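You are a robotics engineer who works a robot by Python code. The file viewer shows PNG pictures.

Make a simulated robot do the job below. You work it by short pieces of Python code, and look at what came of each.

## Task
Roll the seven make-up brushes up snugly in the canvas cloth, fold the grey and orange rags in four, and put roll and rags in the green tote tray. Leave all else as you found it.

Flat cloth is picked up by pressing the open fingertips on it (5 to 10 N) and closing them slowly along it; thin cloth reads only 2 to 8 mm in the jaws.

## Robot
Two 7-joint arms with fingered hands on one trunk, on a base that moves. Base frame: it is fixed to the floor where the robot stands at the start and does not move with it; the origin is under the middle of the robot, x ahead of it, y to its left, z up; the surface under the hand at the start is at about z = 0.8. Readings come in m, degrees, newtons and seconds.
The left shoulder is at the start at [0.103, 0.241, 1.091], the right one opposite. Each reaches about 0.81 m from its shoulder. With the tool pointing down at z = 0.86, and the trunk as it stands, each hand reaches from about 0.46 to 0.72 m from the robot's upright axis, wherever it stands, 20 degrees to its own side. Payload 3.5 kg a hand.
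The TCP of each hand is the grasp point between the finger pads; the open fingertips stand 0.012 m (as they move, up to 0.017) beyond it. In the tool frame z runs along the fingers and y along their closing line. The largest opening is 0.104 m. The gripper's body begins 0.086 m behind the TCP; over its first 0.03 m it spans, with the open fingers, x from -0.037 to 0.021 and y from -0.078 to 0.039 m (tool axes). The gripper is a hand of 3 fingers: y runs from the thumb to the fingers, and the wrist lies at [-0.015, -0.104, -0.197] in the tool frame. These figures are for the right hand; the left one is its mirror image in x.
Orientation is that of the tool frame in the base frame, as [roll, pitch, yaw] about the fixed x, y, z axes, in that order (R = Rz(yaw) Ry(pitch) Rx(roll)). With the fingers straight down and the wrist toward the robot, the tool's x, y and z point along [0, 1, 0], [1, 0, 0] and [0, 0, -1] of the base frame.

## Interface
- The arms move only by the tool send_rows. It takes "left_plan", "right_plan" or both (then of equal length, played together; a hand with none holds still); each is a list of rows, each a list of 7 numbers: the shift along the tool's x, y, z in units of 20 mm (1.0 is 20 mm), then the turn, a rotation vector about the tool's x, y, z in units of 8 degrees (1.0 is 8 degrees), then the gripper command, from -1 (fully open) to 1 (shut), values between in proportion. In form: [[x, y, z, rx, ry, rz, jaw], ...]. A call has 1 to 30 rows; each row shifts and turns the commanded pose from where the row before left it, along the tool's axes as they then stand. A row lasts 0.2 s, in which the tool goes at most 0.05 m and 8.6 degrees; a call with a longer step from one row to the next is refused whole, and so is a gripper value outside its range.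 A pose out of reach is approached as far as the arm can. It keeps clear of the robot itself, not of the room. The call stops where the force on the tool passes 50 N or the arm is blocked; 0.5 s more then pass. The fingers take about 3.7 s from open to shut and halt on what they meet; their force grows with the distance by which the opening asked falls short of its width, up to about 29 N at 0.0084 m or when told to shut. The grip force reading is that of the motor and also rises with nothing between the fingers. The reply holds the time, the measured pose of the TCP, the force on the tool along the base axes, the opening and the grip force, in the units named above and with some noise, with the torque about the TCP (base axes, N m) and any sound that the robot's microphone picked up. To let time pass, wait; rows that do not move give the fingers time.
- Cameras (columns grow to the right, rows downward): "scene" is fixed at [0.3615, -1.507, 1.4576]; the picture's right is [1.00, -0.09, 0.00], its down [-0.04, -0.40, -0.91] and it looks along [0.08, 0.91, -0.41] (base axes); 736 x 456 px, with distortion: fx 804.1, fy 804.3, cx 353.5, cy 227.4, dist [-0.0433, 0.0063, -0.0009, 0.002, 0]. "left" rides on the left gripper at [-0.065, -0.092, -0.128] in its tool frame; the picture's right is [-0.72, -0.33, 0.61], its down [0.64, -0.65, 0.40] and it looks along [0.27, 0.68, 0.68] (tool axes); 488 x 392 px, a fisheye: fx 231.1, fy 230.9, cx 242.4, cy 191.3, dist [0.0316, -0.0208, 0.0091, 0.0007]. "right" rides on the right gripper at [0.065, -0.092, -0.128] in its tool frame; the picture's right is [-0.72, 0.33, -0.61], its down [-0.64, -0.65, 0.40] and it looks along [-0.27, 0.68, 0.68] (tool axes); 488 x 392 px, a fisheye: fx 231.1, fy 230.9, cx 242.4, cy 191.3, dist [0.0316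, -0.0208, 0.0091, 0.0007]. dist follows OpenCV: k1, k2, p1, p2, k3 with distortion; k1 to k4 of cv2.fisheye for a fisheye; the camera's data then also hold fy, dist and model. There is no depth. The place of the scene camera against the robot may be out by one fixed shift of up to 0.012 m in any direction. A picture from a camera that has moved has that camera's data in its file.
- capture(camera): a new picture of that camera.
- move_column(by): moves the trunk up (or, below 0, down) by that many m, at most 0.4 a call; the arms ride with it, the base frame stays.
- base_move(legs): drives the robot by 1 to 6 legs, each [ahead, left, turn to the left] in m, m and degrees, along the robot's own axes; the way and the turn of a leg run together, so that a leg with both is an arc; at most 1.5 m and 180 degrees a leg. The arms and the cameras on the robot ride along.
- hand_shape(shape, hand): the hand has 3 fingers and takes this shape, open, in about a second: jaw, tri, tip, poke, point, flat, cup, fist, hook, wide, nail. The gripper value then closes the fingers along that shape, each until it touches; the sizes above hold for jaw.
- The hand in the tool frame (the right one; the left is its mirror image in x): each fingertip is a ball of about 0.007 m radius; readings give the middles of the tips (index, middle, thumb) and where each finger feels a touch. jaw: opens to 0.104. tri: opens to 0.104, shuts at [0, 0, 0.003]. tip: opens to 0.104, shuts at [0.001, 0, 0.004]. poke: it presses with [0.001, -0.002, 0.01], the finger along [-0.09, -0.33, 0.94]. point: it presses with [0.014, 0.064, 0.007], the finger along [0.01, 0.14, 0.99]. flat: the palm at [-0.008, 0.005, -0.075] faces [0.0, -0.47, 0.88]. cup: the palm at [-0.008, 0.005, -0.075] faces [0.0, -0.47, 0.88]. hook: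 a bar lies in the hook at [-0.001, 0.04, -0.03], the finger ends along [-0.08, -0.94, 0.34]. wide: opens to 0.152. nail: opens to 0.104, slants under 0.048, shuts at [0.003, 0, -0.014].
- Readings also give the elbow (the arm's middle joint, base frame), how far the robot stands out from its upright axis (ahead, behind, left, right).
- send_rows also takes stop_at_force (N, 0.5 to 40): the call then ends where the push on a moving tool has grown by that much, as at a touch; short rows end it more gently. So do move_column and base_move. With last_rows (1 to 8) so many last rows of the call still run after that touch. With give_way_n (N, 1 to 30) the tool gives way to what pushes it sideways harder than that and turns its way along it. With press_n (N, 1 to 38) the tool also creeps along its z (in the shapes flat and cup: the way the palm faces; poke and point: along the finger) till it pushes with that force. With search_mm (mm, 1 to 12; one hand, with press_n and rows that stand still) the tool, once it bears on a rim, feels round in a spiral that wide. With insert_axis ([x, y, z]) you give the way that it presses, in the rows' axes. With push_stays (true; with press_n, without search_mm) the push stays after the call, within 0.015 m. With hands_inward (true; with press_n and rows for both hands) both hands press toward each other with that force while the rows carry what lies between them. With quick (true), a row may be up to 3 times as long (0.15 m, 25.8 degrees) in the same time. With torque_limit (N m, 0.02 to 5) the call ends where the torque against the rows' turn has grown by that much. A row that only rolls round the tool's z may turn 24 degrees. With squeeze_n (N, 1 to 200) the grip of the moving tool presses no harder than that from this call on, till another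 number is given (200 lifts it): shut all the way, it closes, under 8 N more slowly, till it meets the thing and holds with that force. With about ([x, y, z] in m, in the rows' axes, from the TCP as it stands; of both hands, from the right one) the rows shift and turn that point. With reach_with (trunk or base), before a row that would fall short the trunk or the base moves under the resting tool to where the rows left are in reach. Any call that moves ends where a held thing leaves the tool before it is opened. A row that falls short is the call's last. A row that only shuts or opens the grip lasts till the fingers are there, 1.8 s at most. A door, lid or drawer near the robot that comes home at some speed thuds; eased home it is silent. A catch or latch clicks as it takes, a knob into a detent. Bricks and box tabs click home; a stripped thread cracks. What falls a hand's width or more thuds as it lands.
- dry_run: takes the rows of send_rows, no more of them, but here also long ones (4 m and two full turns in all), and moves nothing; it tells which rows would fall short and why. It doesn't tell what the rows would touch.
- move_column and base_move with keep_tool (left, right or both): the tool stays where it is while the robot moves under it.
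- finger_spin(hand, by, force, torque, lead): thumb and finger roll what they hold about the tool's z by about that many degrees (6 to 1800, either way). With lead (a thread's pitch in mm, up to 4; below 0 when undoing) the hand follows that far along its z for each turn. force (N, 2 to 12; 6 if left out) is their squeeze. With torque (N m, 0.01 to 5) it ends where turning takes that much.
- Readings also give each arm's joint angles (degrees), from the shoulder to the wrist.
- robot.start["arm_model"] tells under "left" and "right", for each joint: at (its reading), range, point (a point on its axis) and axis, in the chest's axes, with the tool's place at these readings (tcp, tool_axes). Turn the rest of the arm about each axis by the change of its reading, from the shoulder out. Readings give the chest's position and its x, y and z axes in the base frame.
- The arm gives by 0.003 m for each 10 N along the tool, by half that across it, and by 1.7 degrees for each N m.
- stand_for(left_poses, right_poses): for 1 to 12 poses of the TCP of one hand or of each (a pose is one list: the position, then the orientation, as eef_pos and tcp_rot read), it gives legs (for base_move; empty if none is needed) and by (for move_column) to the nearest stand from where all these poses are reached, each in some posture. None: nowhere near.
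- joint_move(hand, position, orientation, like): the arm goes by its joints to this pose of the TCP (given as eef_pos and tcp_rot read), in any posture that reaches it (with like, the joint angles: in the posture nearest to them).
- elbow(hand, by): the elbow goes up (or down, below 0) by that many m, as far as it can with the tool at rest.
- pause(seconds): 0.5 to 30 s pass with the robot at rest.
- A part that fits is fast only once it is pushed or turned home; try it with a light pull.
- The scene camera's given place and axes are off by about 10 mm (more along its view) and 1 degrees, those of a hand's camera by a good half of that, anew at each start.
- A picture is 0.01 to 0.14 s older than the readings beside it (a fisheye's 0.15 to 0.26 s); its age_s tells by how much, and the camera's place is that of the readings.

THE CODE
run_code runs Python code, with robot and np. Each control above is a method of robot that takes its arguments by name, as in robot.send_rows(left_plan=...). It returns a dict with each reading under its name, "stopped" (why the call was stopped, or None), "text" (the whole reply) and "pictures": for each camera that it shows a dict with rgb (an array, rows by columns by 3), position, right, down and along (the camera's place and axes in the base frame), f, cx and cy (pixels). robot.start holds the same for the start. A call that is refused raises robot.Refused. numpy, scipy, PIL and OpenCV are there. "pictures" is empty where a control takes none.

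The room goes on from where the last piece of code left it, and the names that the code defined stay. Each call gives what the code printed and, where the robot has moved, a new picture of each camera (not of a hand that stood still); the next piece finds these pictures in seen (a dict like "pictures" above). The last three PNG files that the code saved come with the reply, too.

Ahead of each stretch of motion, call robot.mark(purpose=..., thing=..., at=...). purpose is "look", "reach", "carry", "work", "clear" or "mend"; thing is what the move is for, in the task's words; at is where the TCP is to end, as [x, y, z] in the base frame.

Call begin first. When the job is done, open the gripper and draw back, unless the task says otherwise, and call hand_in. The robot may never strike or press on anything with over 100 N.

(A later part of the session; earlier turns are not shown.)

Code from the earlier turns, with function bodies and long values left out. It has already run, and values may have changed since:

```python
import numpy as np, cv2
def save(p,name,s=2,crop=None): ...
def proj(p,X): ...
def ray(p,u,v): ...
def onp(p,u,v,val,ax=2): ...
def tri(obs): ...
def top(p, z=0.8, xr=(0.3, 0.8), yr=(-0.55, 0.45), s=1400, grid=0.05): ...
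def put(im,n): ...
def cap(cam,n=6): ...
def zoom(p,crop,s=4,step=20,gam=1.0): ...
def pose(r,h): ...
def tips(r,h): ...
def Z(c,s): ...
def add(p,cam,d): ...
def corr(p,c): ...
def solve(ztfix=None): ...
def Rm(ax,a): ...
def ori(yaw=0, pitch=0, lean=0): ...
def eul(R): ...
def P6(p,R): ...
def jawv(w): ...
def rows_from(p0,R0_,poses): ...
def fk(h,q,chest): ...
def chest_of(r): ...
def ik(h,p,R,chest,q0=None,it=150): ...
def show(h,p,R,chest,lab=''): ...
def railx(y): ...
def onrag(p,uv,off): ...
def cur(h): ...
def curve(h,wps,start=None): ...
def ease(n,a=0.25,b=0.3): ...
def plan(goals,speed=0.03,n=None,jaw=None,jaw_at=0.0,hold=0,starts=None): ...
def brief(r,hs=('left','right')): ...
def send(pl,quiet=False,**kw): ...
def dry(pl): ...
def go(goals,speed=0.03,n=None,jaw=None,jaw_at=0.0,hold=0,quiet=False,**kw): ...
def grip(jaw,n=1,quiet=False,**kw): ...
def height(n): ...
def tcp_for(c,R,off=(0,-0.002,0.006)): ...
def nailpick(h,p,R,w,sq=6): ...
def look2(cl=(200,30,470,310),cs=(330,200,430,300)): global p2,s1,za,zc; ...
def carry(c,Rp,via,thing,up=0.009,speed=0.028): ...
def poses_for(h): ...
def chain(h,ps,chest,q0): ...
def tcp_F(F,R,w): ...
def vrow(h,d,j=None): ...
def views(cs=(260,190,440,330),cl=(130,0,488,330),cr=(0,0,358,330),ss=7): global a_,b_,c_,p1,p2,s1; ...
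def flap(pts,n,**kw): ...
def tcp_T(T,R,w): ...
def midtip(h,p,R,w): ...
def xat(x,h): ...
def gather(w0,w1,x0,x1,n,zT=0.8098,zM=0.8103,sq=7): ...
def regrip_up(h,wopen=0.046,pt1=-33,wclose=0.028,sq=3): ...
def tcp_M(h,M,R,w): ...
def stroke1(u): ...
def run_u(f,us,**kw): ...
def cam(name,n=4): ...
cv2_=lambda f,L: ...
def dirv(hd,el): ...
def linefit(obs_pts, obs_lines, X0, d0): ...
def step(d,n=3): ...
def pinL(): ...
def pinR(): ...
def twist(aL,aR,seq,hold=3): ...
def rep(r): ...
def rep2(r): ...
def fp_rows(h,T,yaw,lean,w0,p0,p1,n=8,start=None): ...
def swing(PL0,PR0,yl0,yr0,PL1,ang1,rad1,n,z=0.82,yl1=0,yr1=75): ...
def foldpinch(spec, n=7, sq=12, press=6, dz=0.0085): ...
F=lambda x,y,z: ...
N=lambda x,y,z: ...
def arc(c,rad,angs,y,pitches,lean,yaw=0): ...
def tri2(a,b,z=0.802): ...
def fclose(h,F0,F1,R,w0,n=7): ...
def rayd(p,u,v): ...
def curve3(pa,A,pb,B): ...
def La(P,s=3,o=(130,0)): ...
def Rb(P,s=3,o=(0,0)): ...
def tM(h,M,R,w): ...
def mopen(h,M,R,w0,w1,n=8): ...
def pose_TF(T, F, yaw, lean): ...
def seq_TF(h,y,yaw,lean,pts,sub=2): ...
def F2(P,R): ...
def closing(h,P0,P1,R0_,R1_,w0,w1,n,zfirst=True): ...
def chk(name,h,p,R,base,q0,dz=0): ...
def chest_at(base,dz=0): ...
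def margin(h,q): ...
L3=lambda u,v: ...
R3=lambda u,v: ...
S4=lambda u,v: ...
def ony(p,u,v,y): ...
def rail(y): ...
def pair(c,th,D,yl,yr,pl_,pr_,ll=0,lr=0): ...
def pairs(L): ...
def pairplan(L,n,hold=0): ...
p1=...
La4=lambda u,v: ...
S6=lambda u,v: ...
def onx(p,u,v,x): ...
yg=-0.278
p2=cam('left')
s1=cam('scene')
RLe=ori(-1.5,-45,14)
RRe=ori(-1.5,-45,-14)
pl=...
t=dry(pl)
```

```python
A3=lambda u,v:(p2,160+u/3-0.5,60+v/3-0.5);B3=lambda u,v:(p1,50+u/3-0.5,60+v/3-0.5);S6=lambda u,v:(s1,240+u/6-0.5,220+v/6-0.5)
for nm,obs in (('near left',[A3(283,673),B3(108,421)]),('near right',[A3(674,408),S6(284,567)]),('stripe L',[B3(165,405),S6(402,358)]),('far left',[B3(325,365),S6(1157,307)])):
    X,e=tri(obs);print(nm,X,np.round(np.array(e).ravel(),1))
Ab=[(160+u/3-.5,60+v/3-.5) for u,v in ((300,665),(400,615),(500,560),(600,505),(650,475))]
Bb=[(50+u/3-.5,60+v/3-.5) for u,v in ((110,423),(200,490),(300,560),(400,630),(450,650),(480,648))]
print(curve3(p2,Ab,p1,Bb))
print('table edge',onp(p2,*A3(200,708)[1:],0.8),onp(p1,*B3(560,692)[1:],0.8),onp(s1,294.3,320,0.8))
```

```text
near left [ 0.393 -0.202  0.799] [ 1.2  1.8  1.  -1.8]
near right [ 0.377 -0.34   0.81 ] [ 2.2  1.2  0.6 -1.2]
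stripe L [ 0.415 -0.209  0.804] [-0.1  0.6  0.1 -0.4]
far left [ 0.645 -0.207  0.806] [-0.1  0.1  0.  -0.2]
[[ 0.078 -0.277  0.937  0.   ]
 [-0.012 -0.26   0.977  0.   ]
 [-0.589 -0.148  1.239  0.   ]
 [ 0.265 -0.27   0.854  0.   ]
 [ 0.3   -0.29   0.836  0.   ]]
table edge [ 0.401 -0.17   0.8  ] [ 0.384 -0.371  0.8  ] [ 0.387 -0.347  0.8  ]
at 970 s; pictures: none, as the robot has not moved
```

```python
RLe=ori(-1.5,-50,15);RRe=ori(-1.5,-50,-15);yl=-0.218;yr=-0.325
robot.mark(purpose='reach',thing='grey rag',at=[0.39,yr,0.81])
TL=lambda x,z,w:tcp_T([x,yl,z],RLe,w);TR=lambda x,z,w:tcp_T([x,yr,z],RRe,w)
pl=plan({'left':[(TL(0.362,0.788,0.04),RLe),(TL(0.381,0.777,0.04),RLe)],'right':[(TR(0.36,0.790,0.04),RRe),(TR(0.3805,0.782,0.04),RRe)]},n=8)
t=dry(pl)
if 'every row is in reach' in t:
    r=send(pl,stop_at_force=8,quiet=True)
    if not r['stopped']:
        robot.mark(purpose='work',thing='grey rag',at=[0.376,yr,0.814])
        seq=[(0.381,0.787,0.034),(0.381,0.792,0.028),(0.381,0.797,0.022),(0.3825,0.802,0.016),(0.384,0.805,0.010),(0.3855,0.807,0.004)]
        ps=[(TR(x,z,w),RRe,jawv(w)) for x,z,w in seq];ps+=[(ps[-1][0],RRe,1.0)]*3
        r=send({'right_plan':rows_from(*cur('right'),ps)},squeeze_n=12)
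        print(tips(r,'right'))
    views(cs=(240,220,440,350),cl=(160,60,440,330),cr=(50,60,330,330),ss=6)
```

```text
8 rows: every row is in reach
left fingertips at the last pose, as now bent (base frame): [[0.416, -0.224, 0.818], [0.42, -0.208, 0.815], [0.382, -0.218, 0.776]]
right fingertips at the last pose, as now bent (base frame): [[0.415, -0.319, 0.823], [0.418, -0.336, 0.821], [0.381, -0.325, 0.781]]
t=976.4 stopped=None
 r p=[ 0.389 -0.326  0.815] rot=[128.8, -9.3, 100.1] F=[-1.4, -1.0, 4.0] open=0.0185 ff=4.9 q=[ 41   7 -93  82 -58 -74 114]
 extra {'left_mean force': [1.81, 3.13, 1.05], 'right_mean force': [-1.33, -1.08, 4.16], 'right_touch': [None, None, [-0.0044, -0.0147, 0.0097]], "right joints allow a turn about the tool's z of": [50.0, -140.0]}
[[ 0.399 -0.32   0.825]
 [ 0.401 -0.336  0.822]
 [ 0.382 -0.326  0.804]]
at 976 s; pictures: scene, right, left, a.png, b.png, c.png
```

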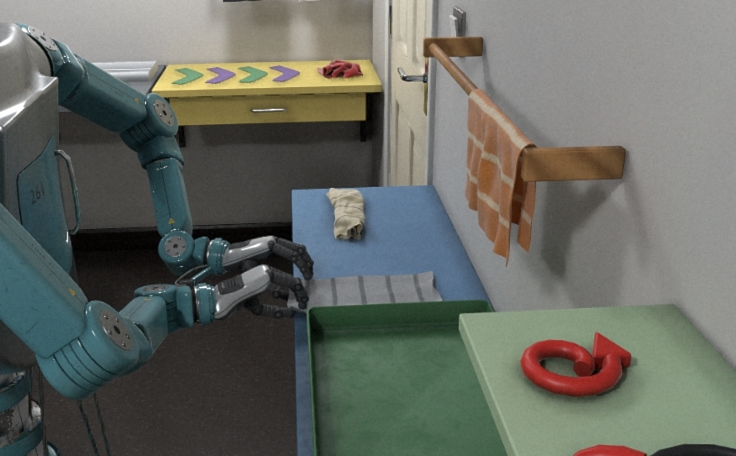

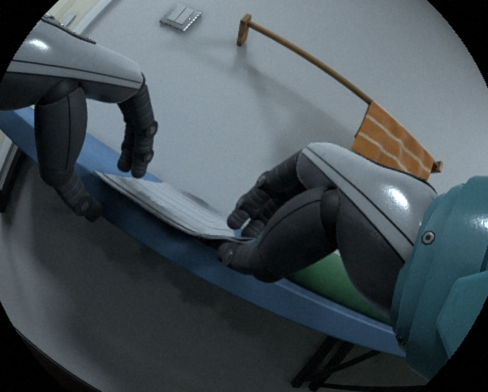

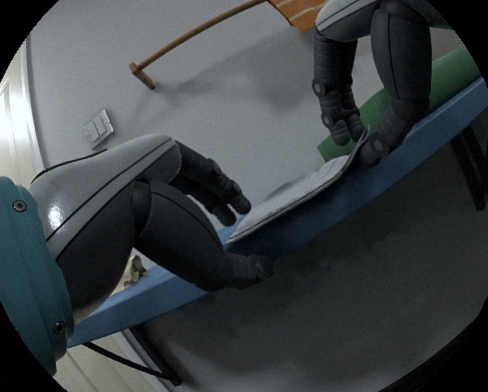

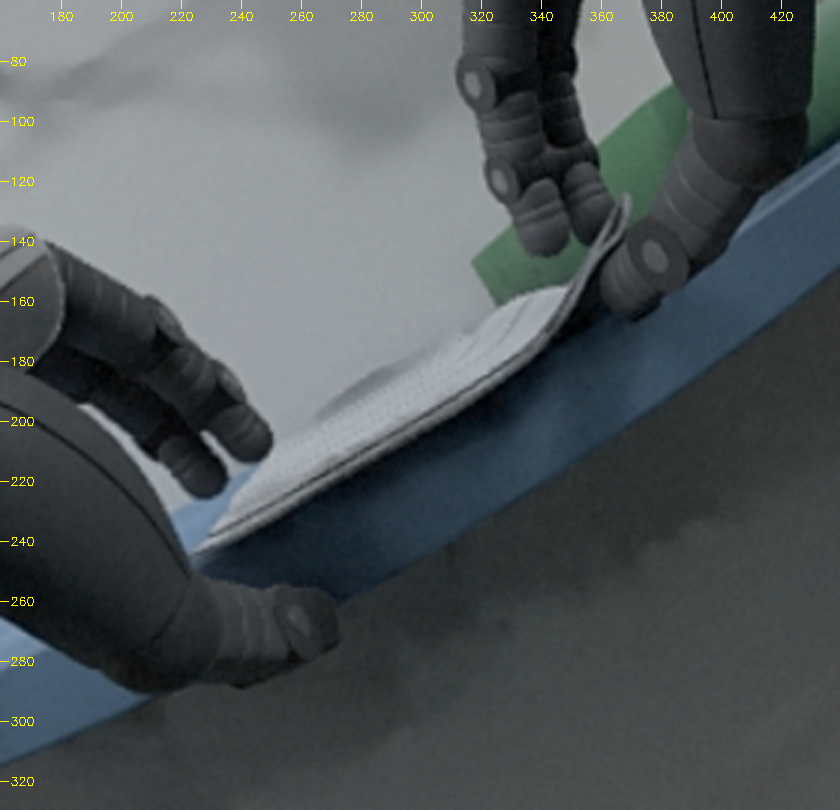

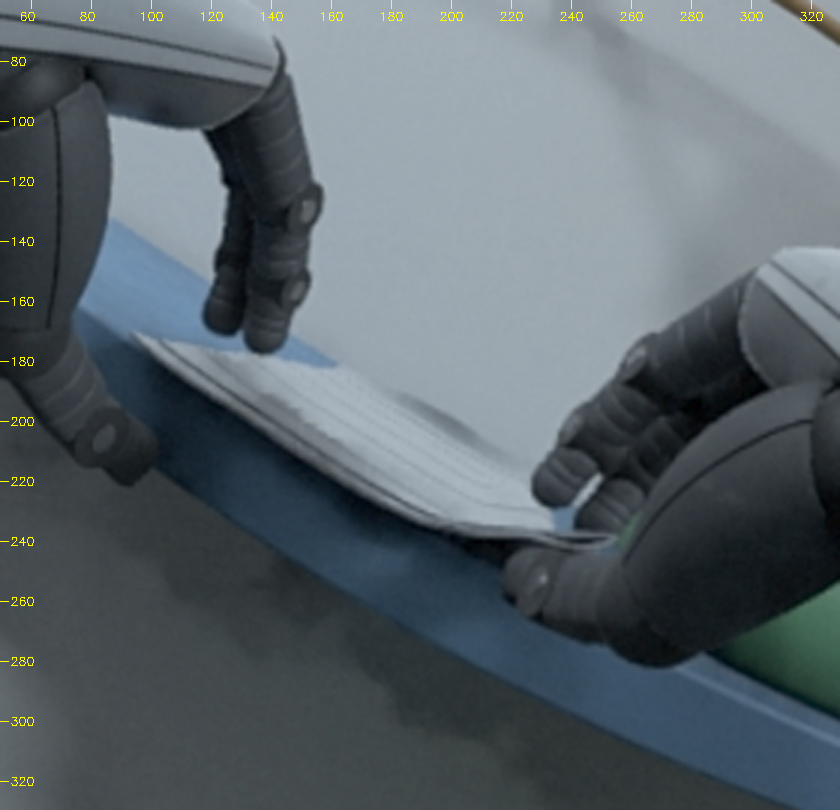

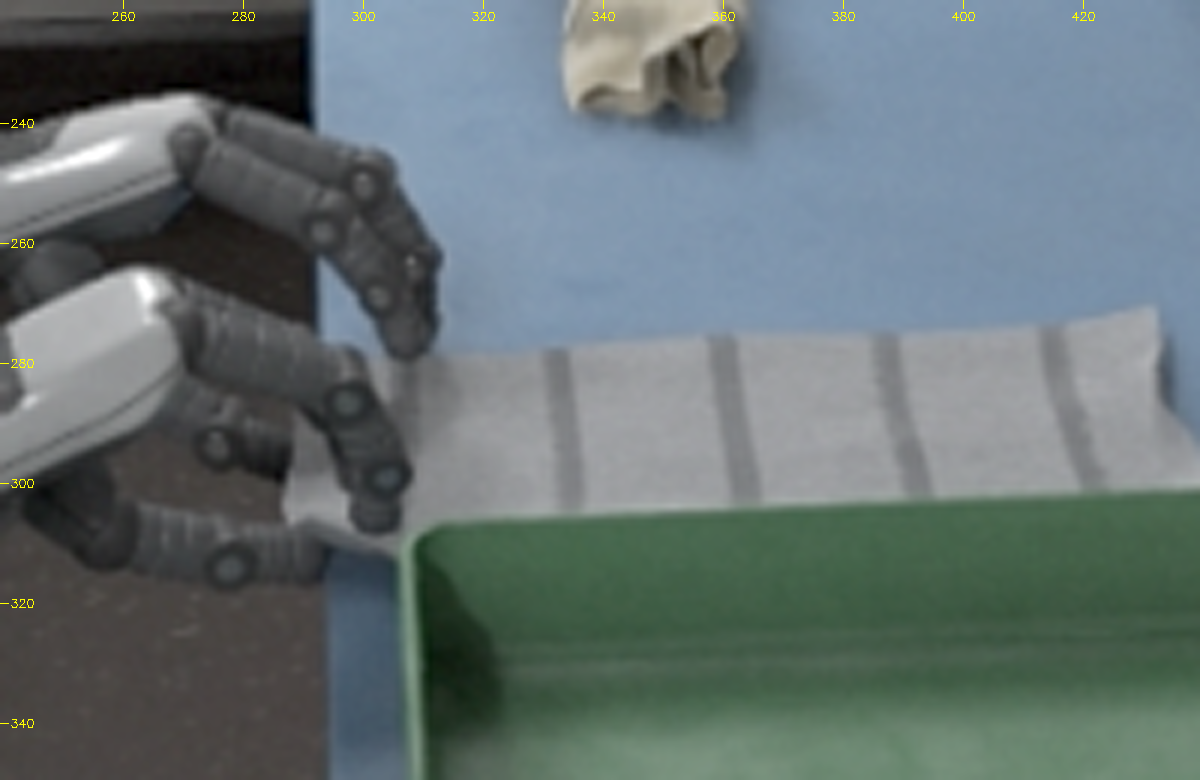

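```python
p0=np.array([0.3905,-0.325,0.8185])
r=send({'right_plan':rows_from(*cur('right'),[(p0,RRe,1.0)]*5)},squeeze_n=12)
print(tips(r,'right'))
if r['right_opening']<0.006:
    r=go({'right':[(p0+[-0.015,0,-0.004],RRe)]},n=5,hold=1)
views(cs=(240,220,440,350),cl=(160,60,440,330),cr=(50,60,330,330),ss=6)
```

```text
t=977.7 stopped=stopped in row 3 (right hand): the held thing left the tool; the commanded pose is now the measured one
 r p=[ 0.389 -0.325  0.818] rot=[129.1, -9.6, 100.1] F=[-1.9, -1.0, 4.9] open=0.0170 ff=5.0 q=[ 41   7 -93  83 -57 -74 113]
 extra {'left_mean force': [1.8, 3.13, 1.03], 'right_mean force': [-2.91, -0.94, 3.27], 'right_touch': [None, None, [-0.0063, -0.0153, 0.01]], "right joints allow a turn about the tool's z of": [50.0, -140.0], 'stopped in row 3 (right hand)': 'the held thing left the tool; the commanded pose is now the measured one'}
[[ 0.399 -0.319  0.826]
 [ 0.401 -0.336  0.823]
 [ 0.382 -0.325  0.806]]
at 978 s; pictures: scene, a.png, b.png, c.png
```

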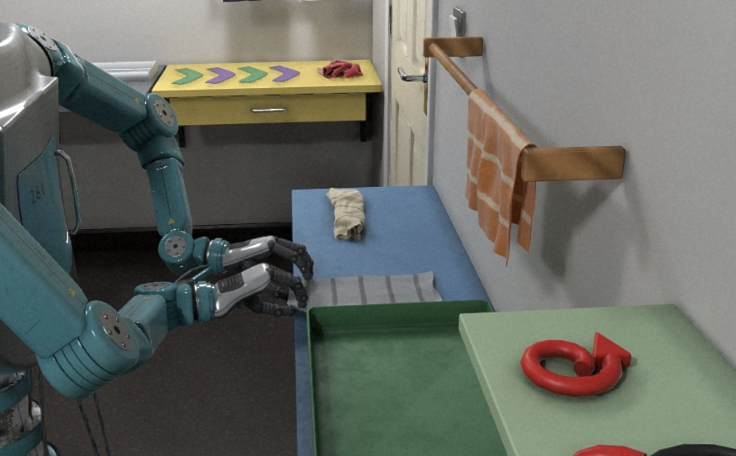

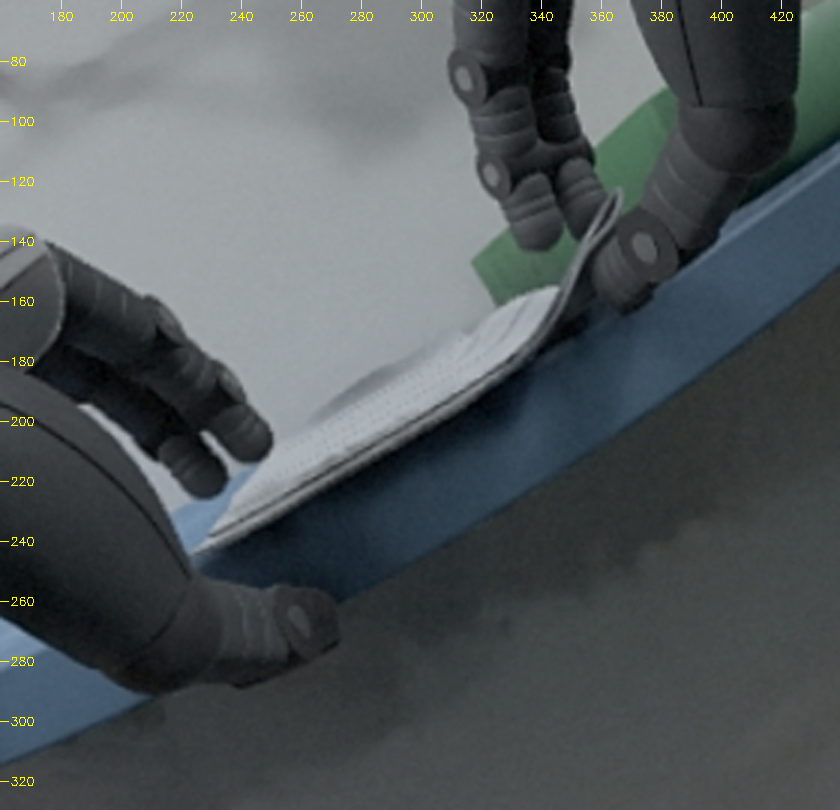

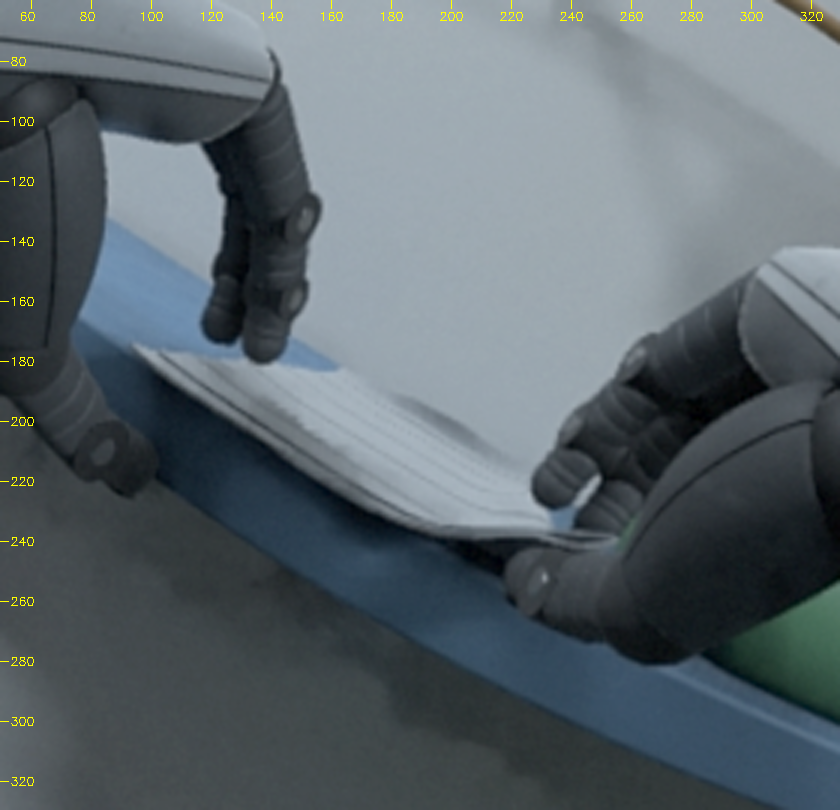

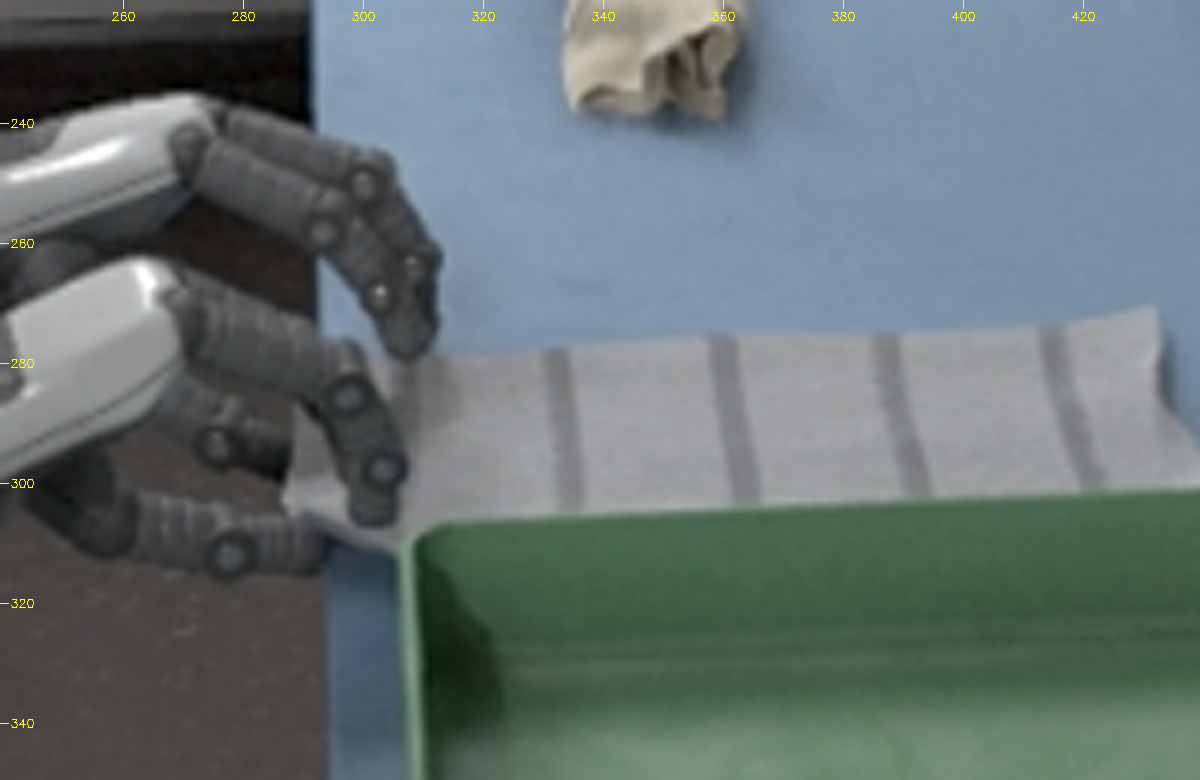

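```python
p0=np.array([0.388,-0.325,0.822])
r=send({'right_plan':rows_from(*cur('right'),[(p0,RRe,jawv(0.018))]+[(p0,RRe,jawv(0.01))]+[(p0+[0,0,-0.002],RRe,1.0)]*4)},squeeze_n=12)
print(tips(r,'right'))
views(cs=(240,220,440,350),cl=(160,60,440,330),cr=(50,60,330,330),ss=6)
```

```text
t=979.5 stopped=None
 r p=[ 0.389 -0.324  0.821] rot=[129.0, -9.6, 100.1] F=[1.5, -0.2, 4.9] open=0.0085 ff=5.5 q=[ 41   7 -93  83 -57 -74 112]
 extra {'left_mean force': [1.8, 3.1, 1.13], 'right_mean force': [1.45, -0.2, 4.92], "right joints allow a turn about the tool's z of": [50.0, -140.0]}
[[ 0.395 -0.318  0.827]
 [ 0.399 -0.335  0.823]
 [ 0.386 -0.322  0.814]]
at 980 s; pictures: scene, right, a.png, b.png, c.png
```

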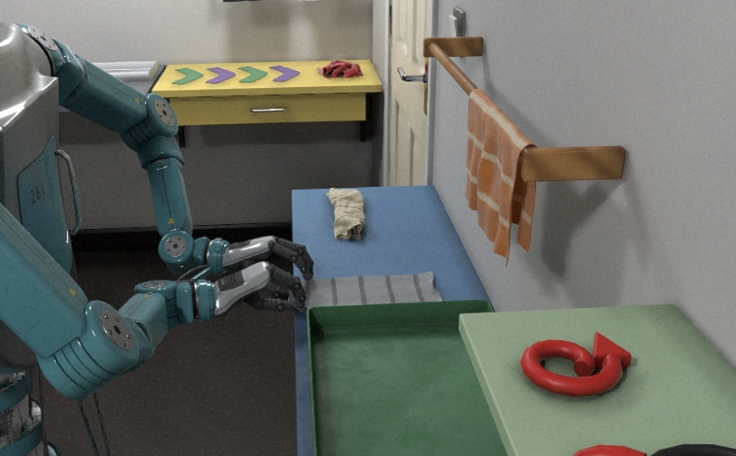

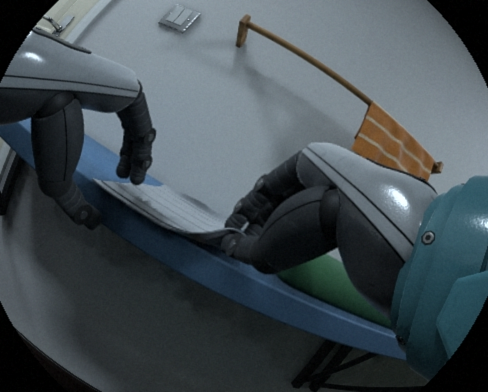

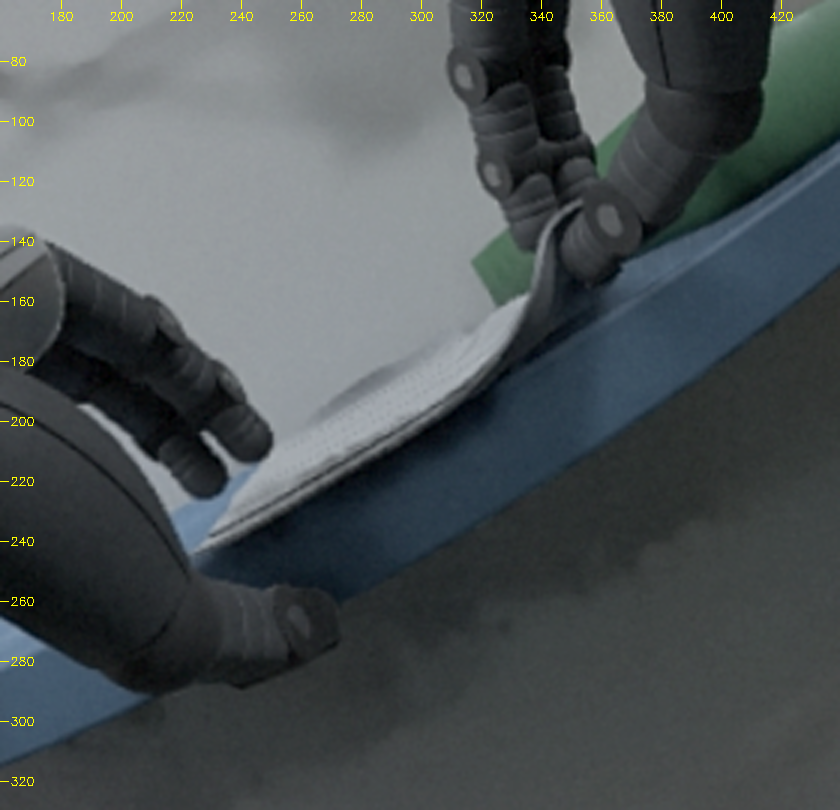

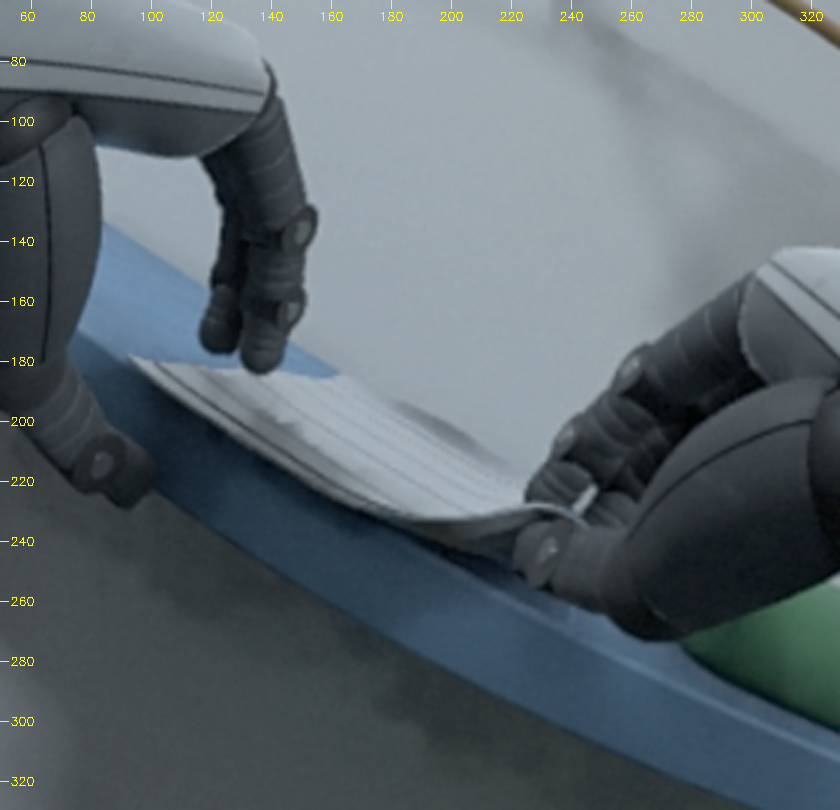

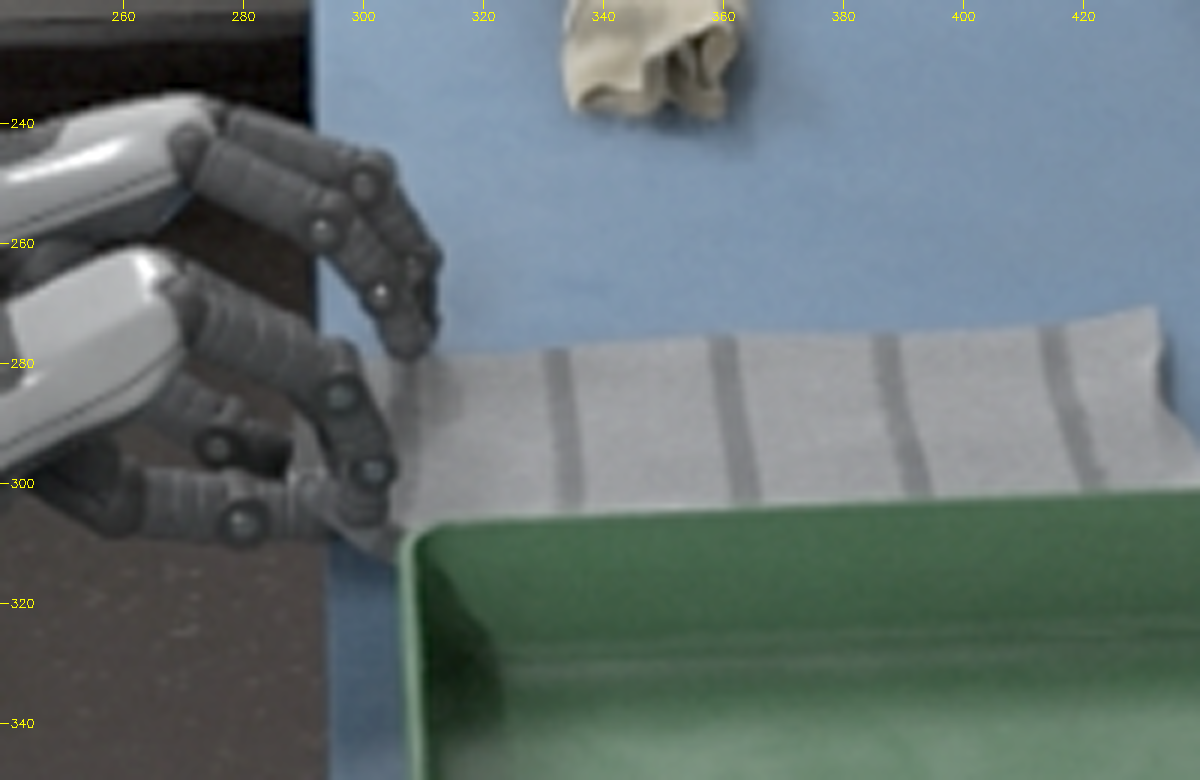

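```python
r=grip({'right':1.0},n=2,squeeze_n=12,quiet=True)
r=go({'right':[(np.array([0.379,-0.325,0.818]),RRe),(np.array([0.370,-0.326,0.811]),RRe)]},n=6,hold=1)
print(tips(r,'right'))
views(cs=(240,220,440,350),cl=(160,60,440,330),cr=(50,60,330,330),ss=6)
```

```text
t=981.6 stopped=None
 r p=[ 0.37  -0.326  0.811] rot=[128.9, -9.6, 100.1] F=[0.3, 0.0, 3.7] open=0.0085 ff=5.5 q=[ 39   8 -94  84 -60 -76 113]
 extra {"right joints allow a turn about the tool's z of": [50.0, -140.0]}
[[ 0.376 -0.32   0.818]
 [ 0.38  -0.337  0.813]
 [ 0.367 -0.324  0.805]]
at 982 s; pictures: scene, right, a.png, b.png, c.png
```

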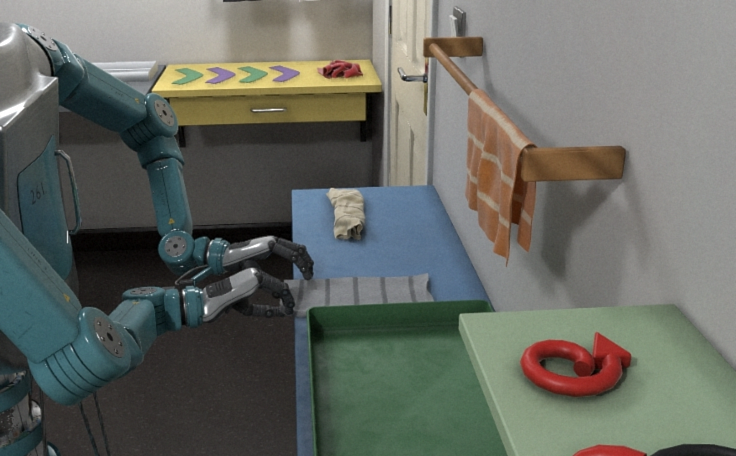

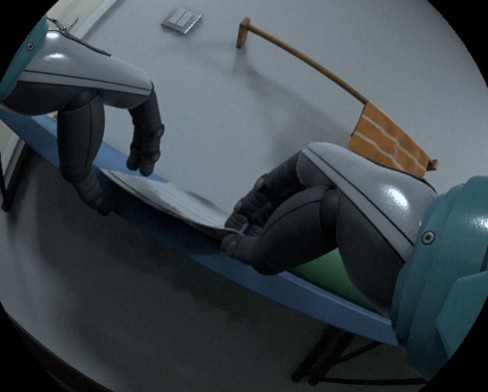

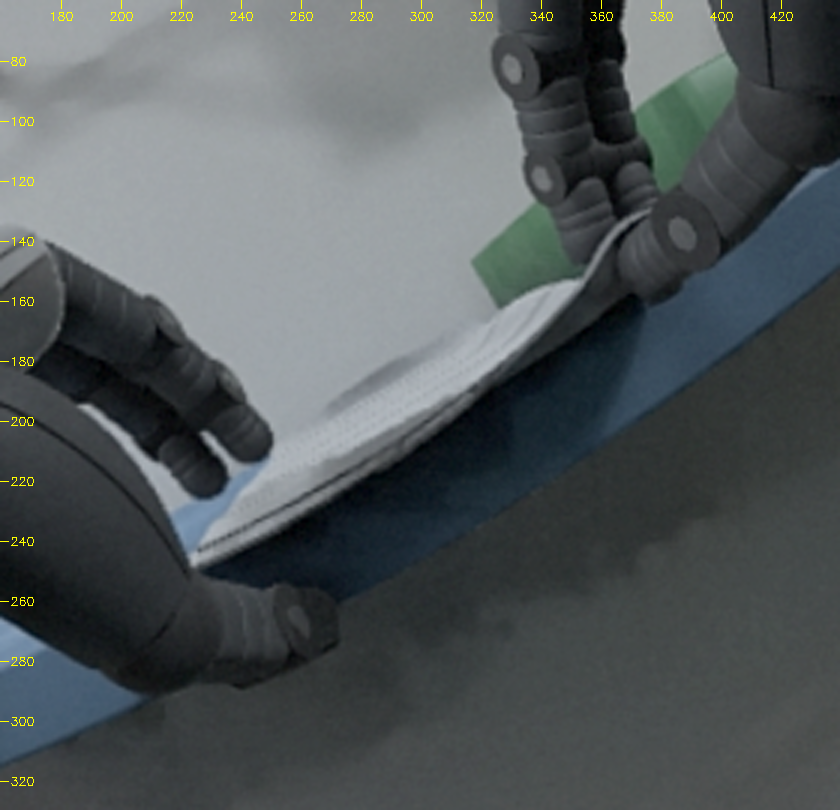

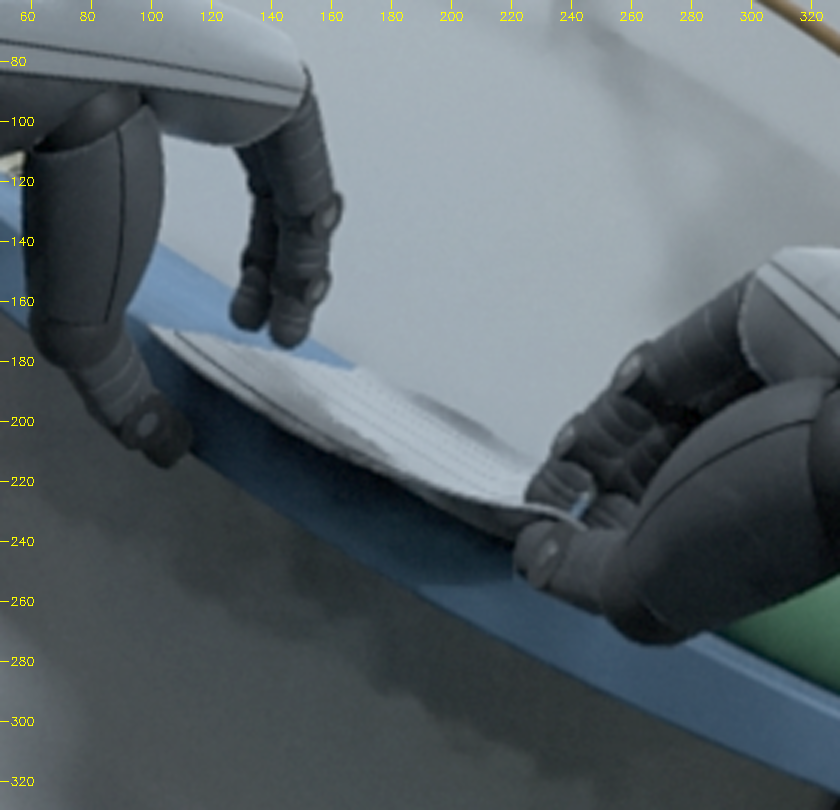

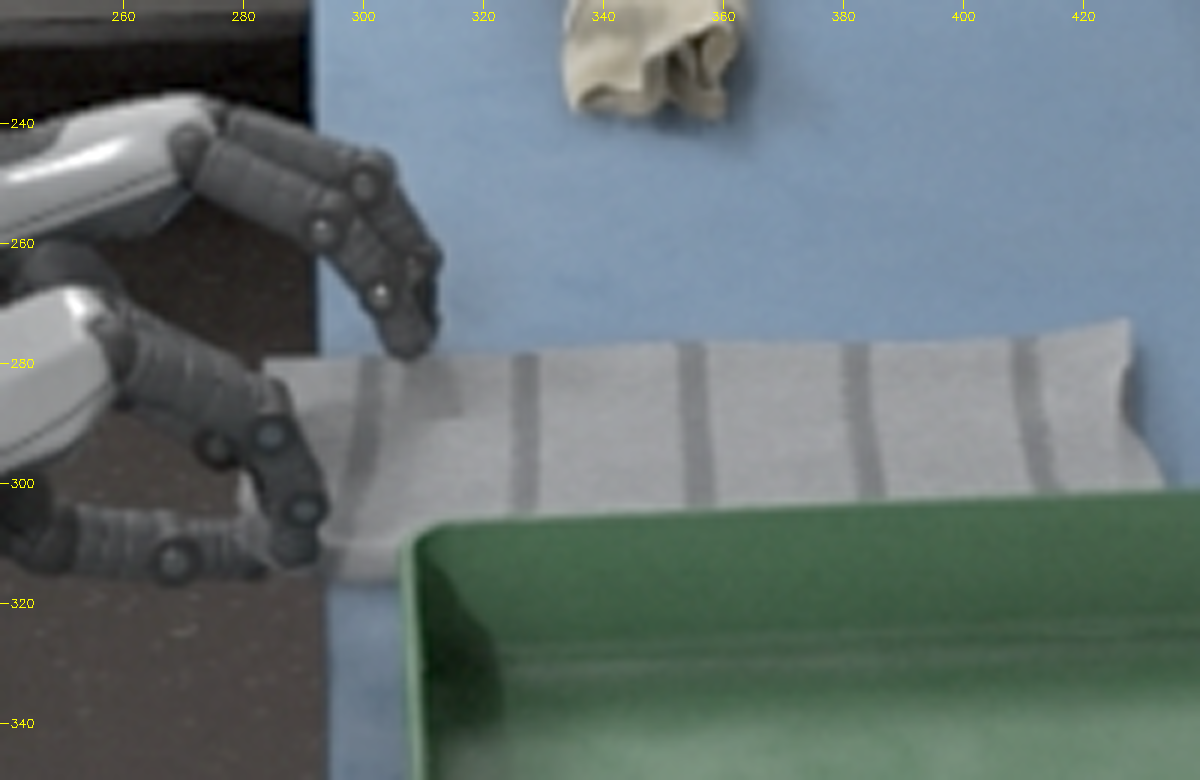

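```python
seq=[(0.3815,0.783,0.034),(0.3815,0.788,0.028),(0.3815,0.793,0.022),(0.3815,0.797,0.016),(0.3815,0.800,0.010),(0.382,0.802,0.004)]
ps=[(TL(x,z,w),RLe,jawv(w)) for x,z,w in seq];ps+=[(ps[-1][0],RLe,1.0)]*4
r=send({'left_plan':rows_from(*cur('left'),ps)},squeeze_n=12)
print(tips(r,'left'))
views(cs=(240,220,440,350),cl=(160,60,440,330),cr=(50,60,330,330),ss=6)
```

```text
t=984.8 stopped=None
 l p=[ 0.386 -0.217  0.811] rot=[128.7, 9.5, 77.1] F=[1.9, 3.7, 3.2] open=0.0000 ff=5.1 q=[  52   49 -109  103  -66  -69  139]
 extra {'left_mean force': [1.98, 3.64, 3.07], 'left_touch': [None, None, [0.0021, -0.0057, 0.011]], 'right_mean force': [0.22, -0.07, 3.77], "left joints allow a turn about the tool's z of": [130.0, -180.0]}
[[ 0.39  -0.225  0.813]
 [ 0.395 -0.208  0.81 ]
 [ 0.383 -0.219  0.801]]
at 985 s; pictures: scene, left, a.png, b.png, c.png
```

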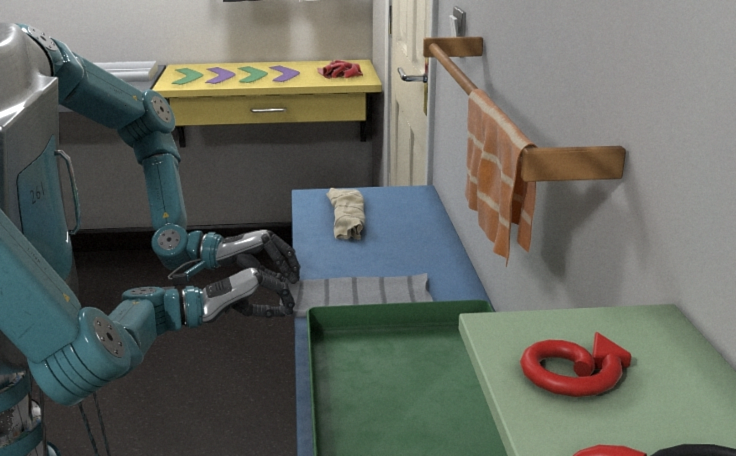

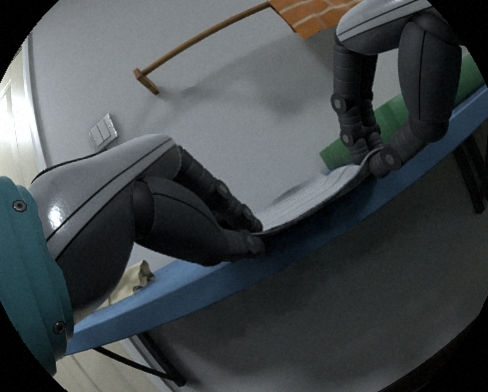

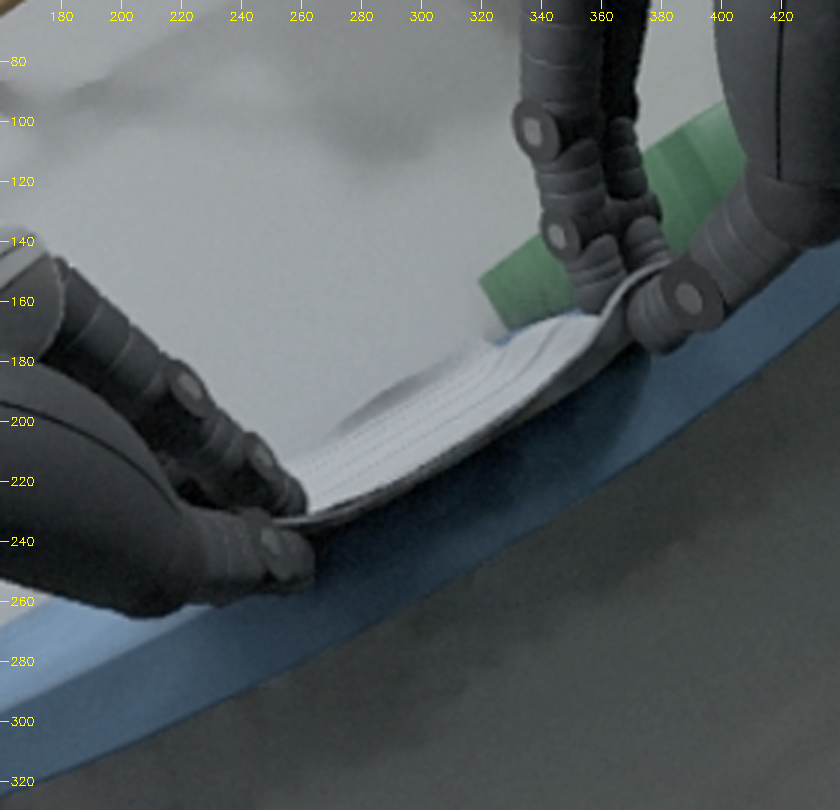

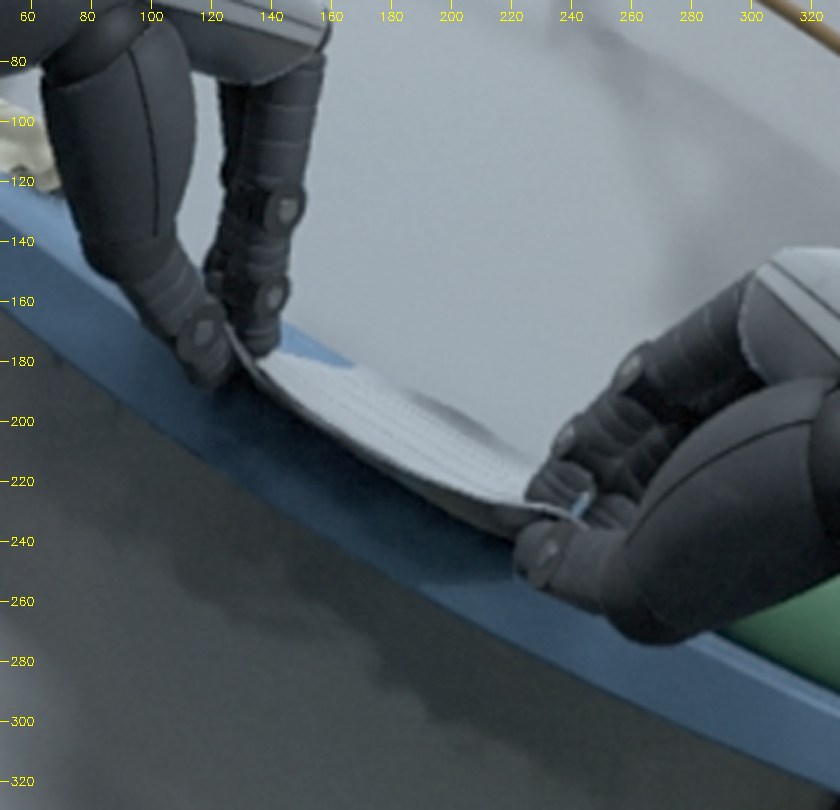

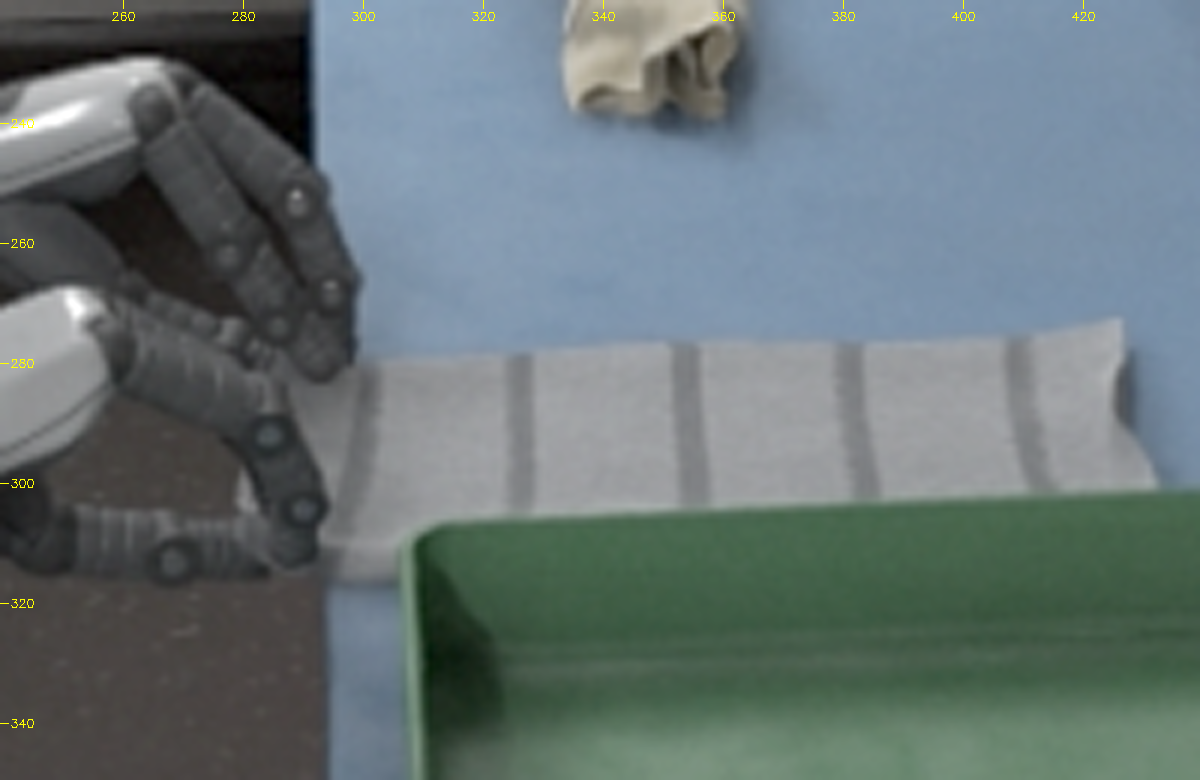

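```python
robot.mark(purpose='work',thing='grey rag',at=[0.36,-0.34,0.96])
def two(L,dy=0.107,dxl=0.005,lean=15,yaw=-1.5):
    # (x,yc,z,pitch) of the pair
    return {'left':[(np.array([x+dxl/2,y+dy/2,z]),ori(yaw,p,lean)) for x,y,z,p in L],'right':[(np.array([x-dxl/2,y-dy/2,z]),ori(yaw,p,-lean)) for x,y,z,p in L]}
pl=plan(two([(0.372,-0.276,0.84,-44),(0.362,-0.286,0.90,-28),(0.362,-0.287,0.955,-15)],dxl=0.008),n=14,hold=1)
t=dry(pl)
if 'every row is in reach' in t:
    r=send(pl,squeeze_n=12)
    views(cs=(240,170,400,350),cl=(160,60,488,392),cr=(0,60,330,392),ss=6)
```

```text
15 rows: every row is in reach
left fingertips at the last pose, as now bent (base frame): [[0.371, -0.241, 0.953], [0.373, -0.224, 0.948], [0.358, -0.234, 0.947]]
right fingertips at the last pose, as now bent (base frame): [[0.368, -0.334, 0.956], [0.368, -0.351, 0.951], [0.353, -0.339, 0.953]]
t=988.0 stopped=None
 l p=[ 0.366 -0.234  0.954] rot=[164.9, 14.6, 84.4] F=[0.6, 2.2, 0.3] open=0.0000 ff=12.1 q=[  87   62 -100  137   19  -60   98]
 r p=[ 0.359 -0.341  0.955] rot=[164.9, -14.7, 92.6] F=[0.7, 1.5, 1.1] open=0.0085 ff=5.3 q=[ 51   8 -67 118  -1 -97  76]
 extra {"left joints allow a turn about the tool's z of": [60.0, -90.0], "right joints allow a turn about the tool's z of": [30.0, -260.0]}
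at 988 s; pictures: scene, right, left, a.png, b.png, c.png
```

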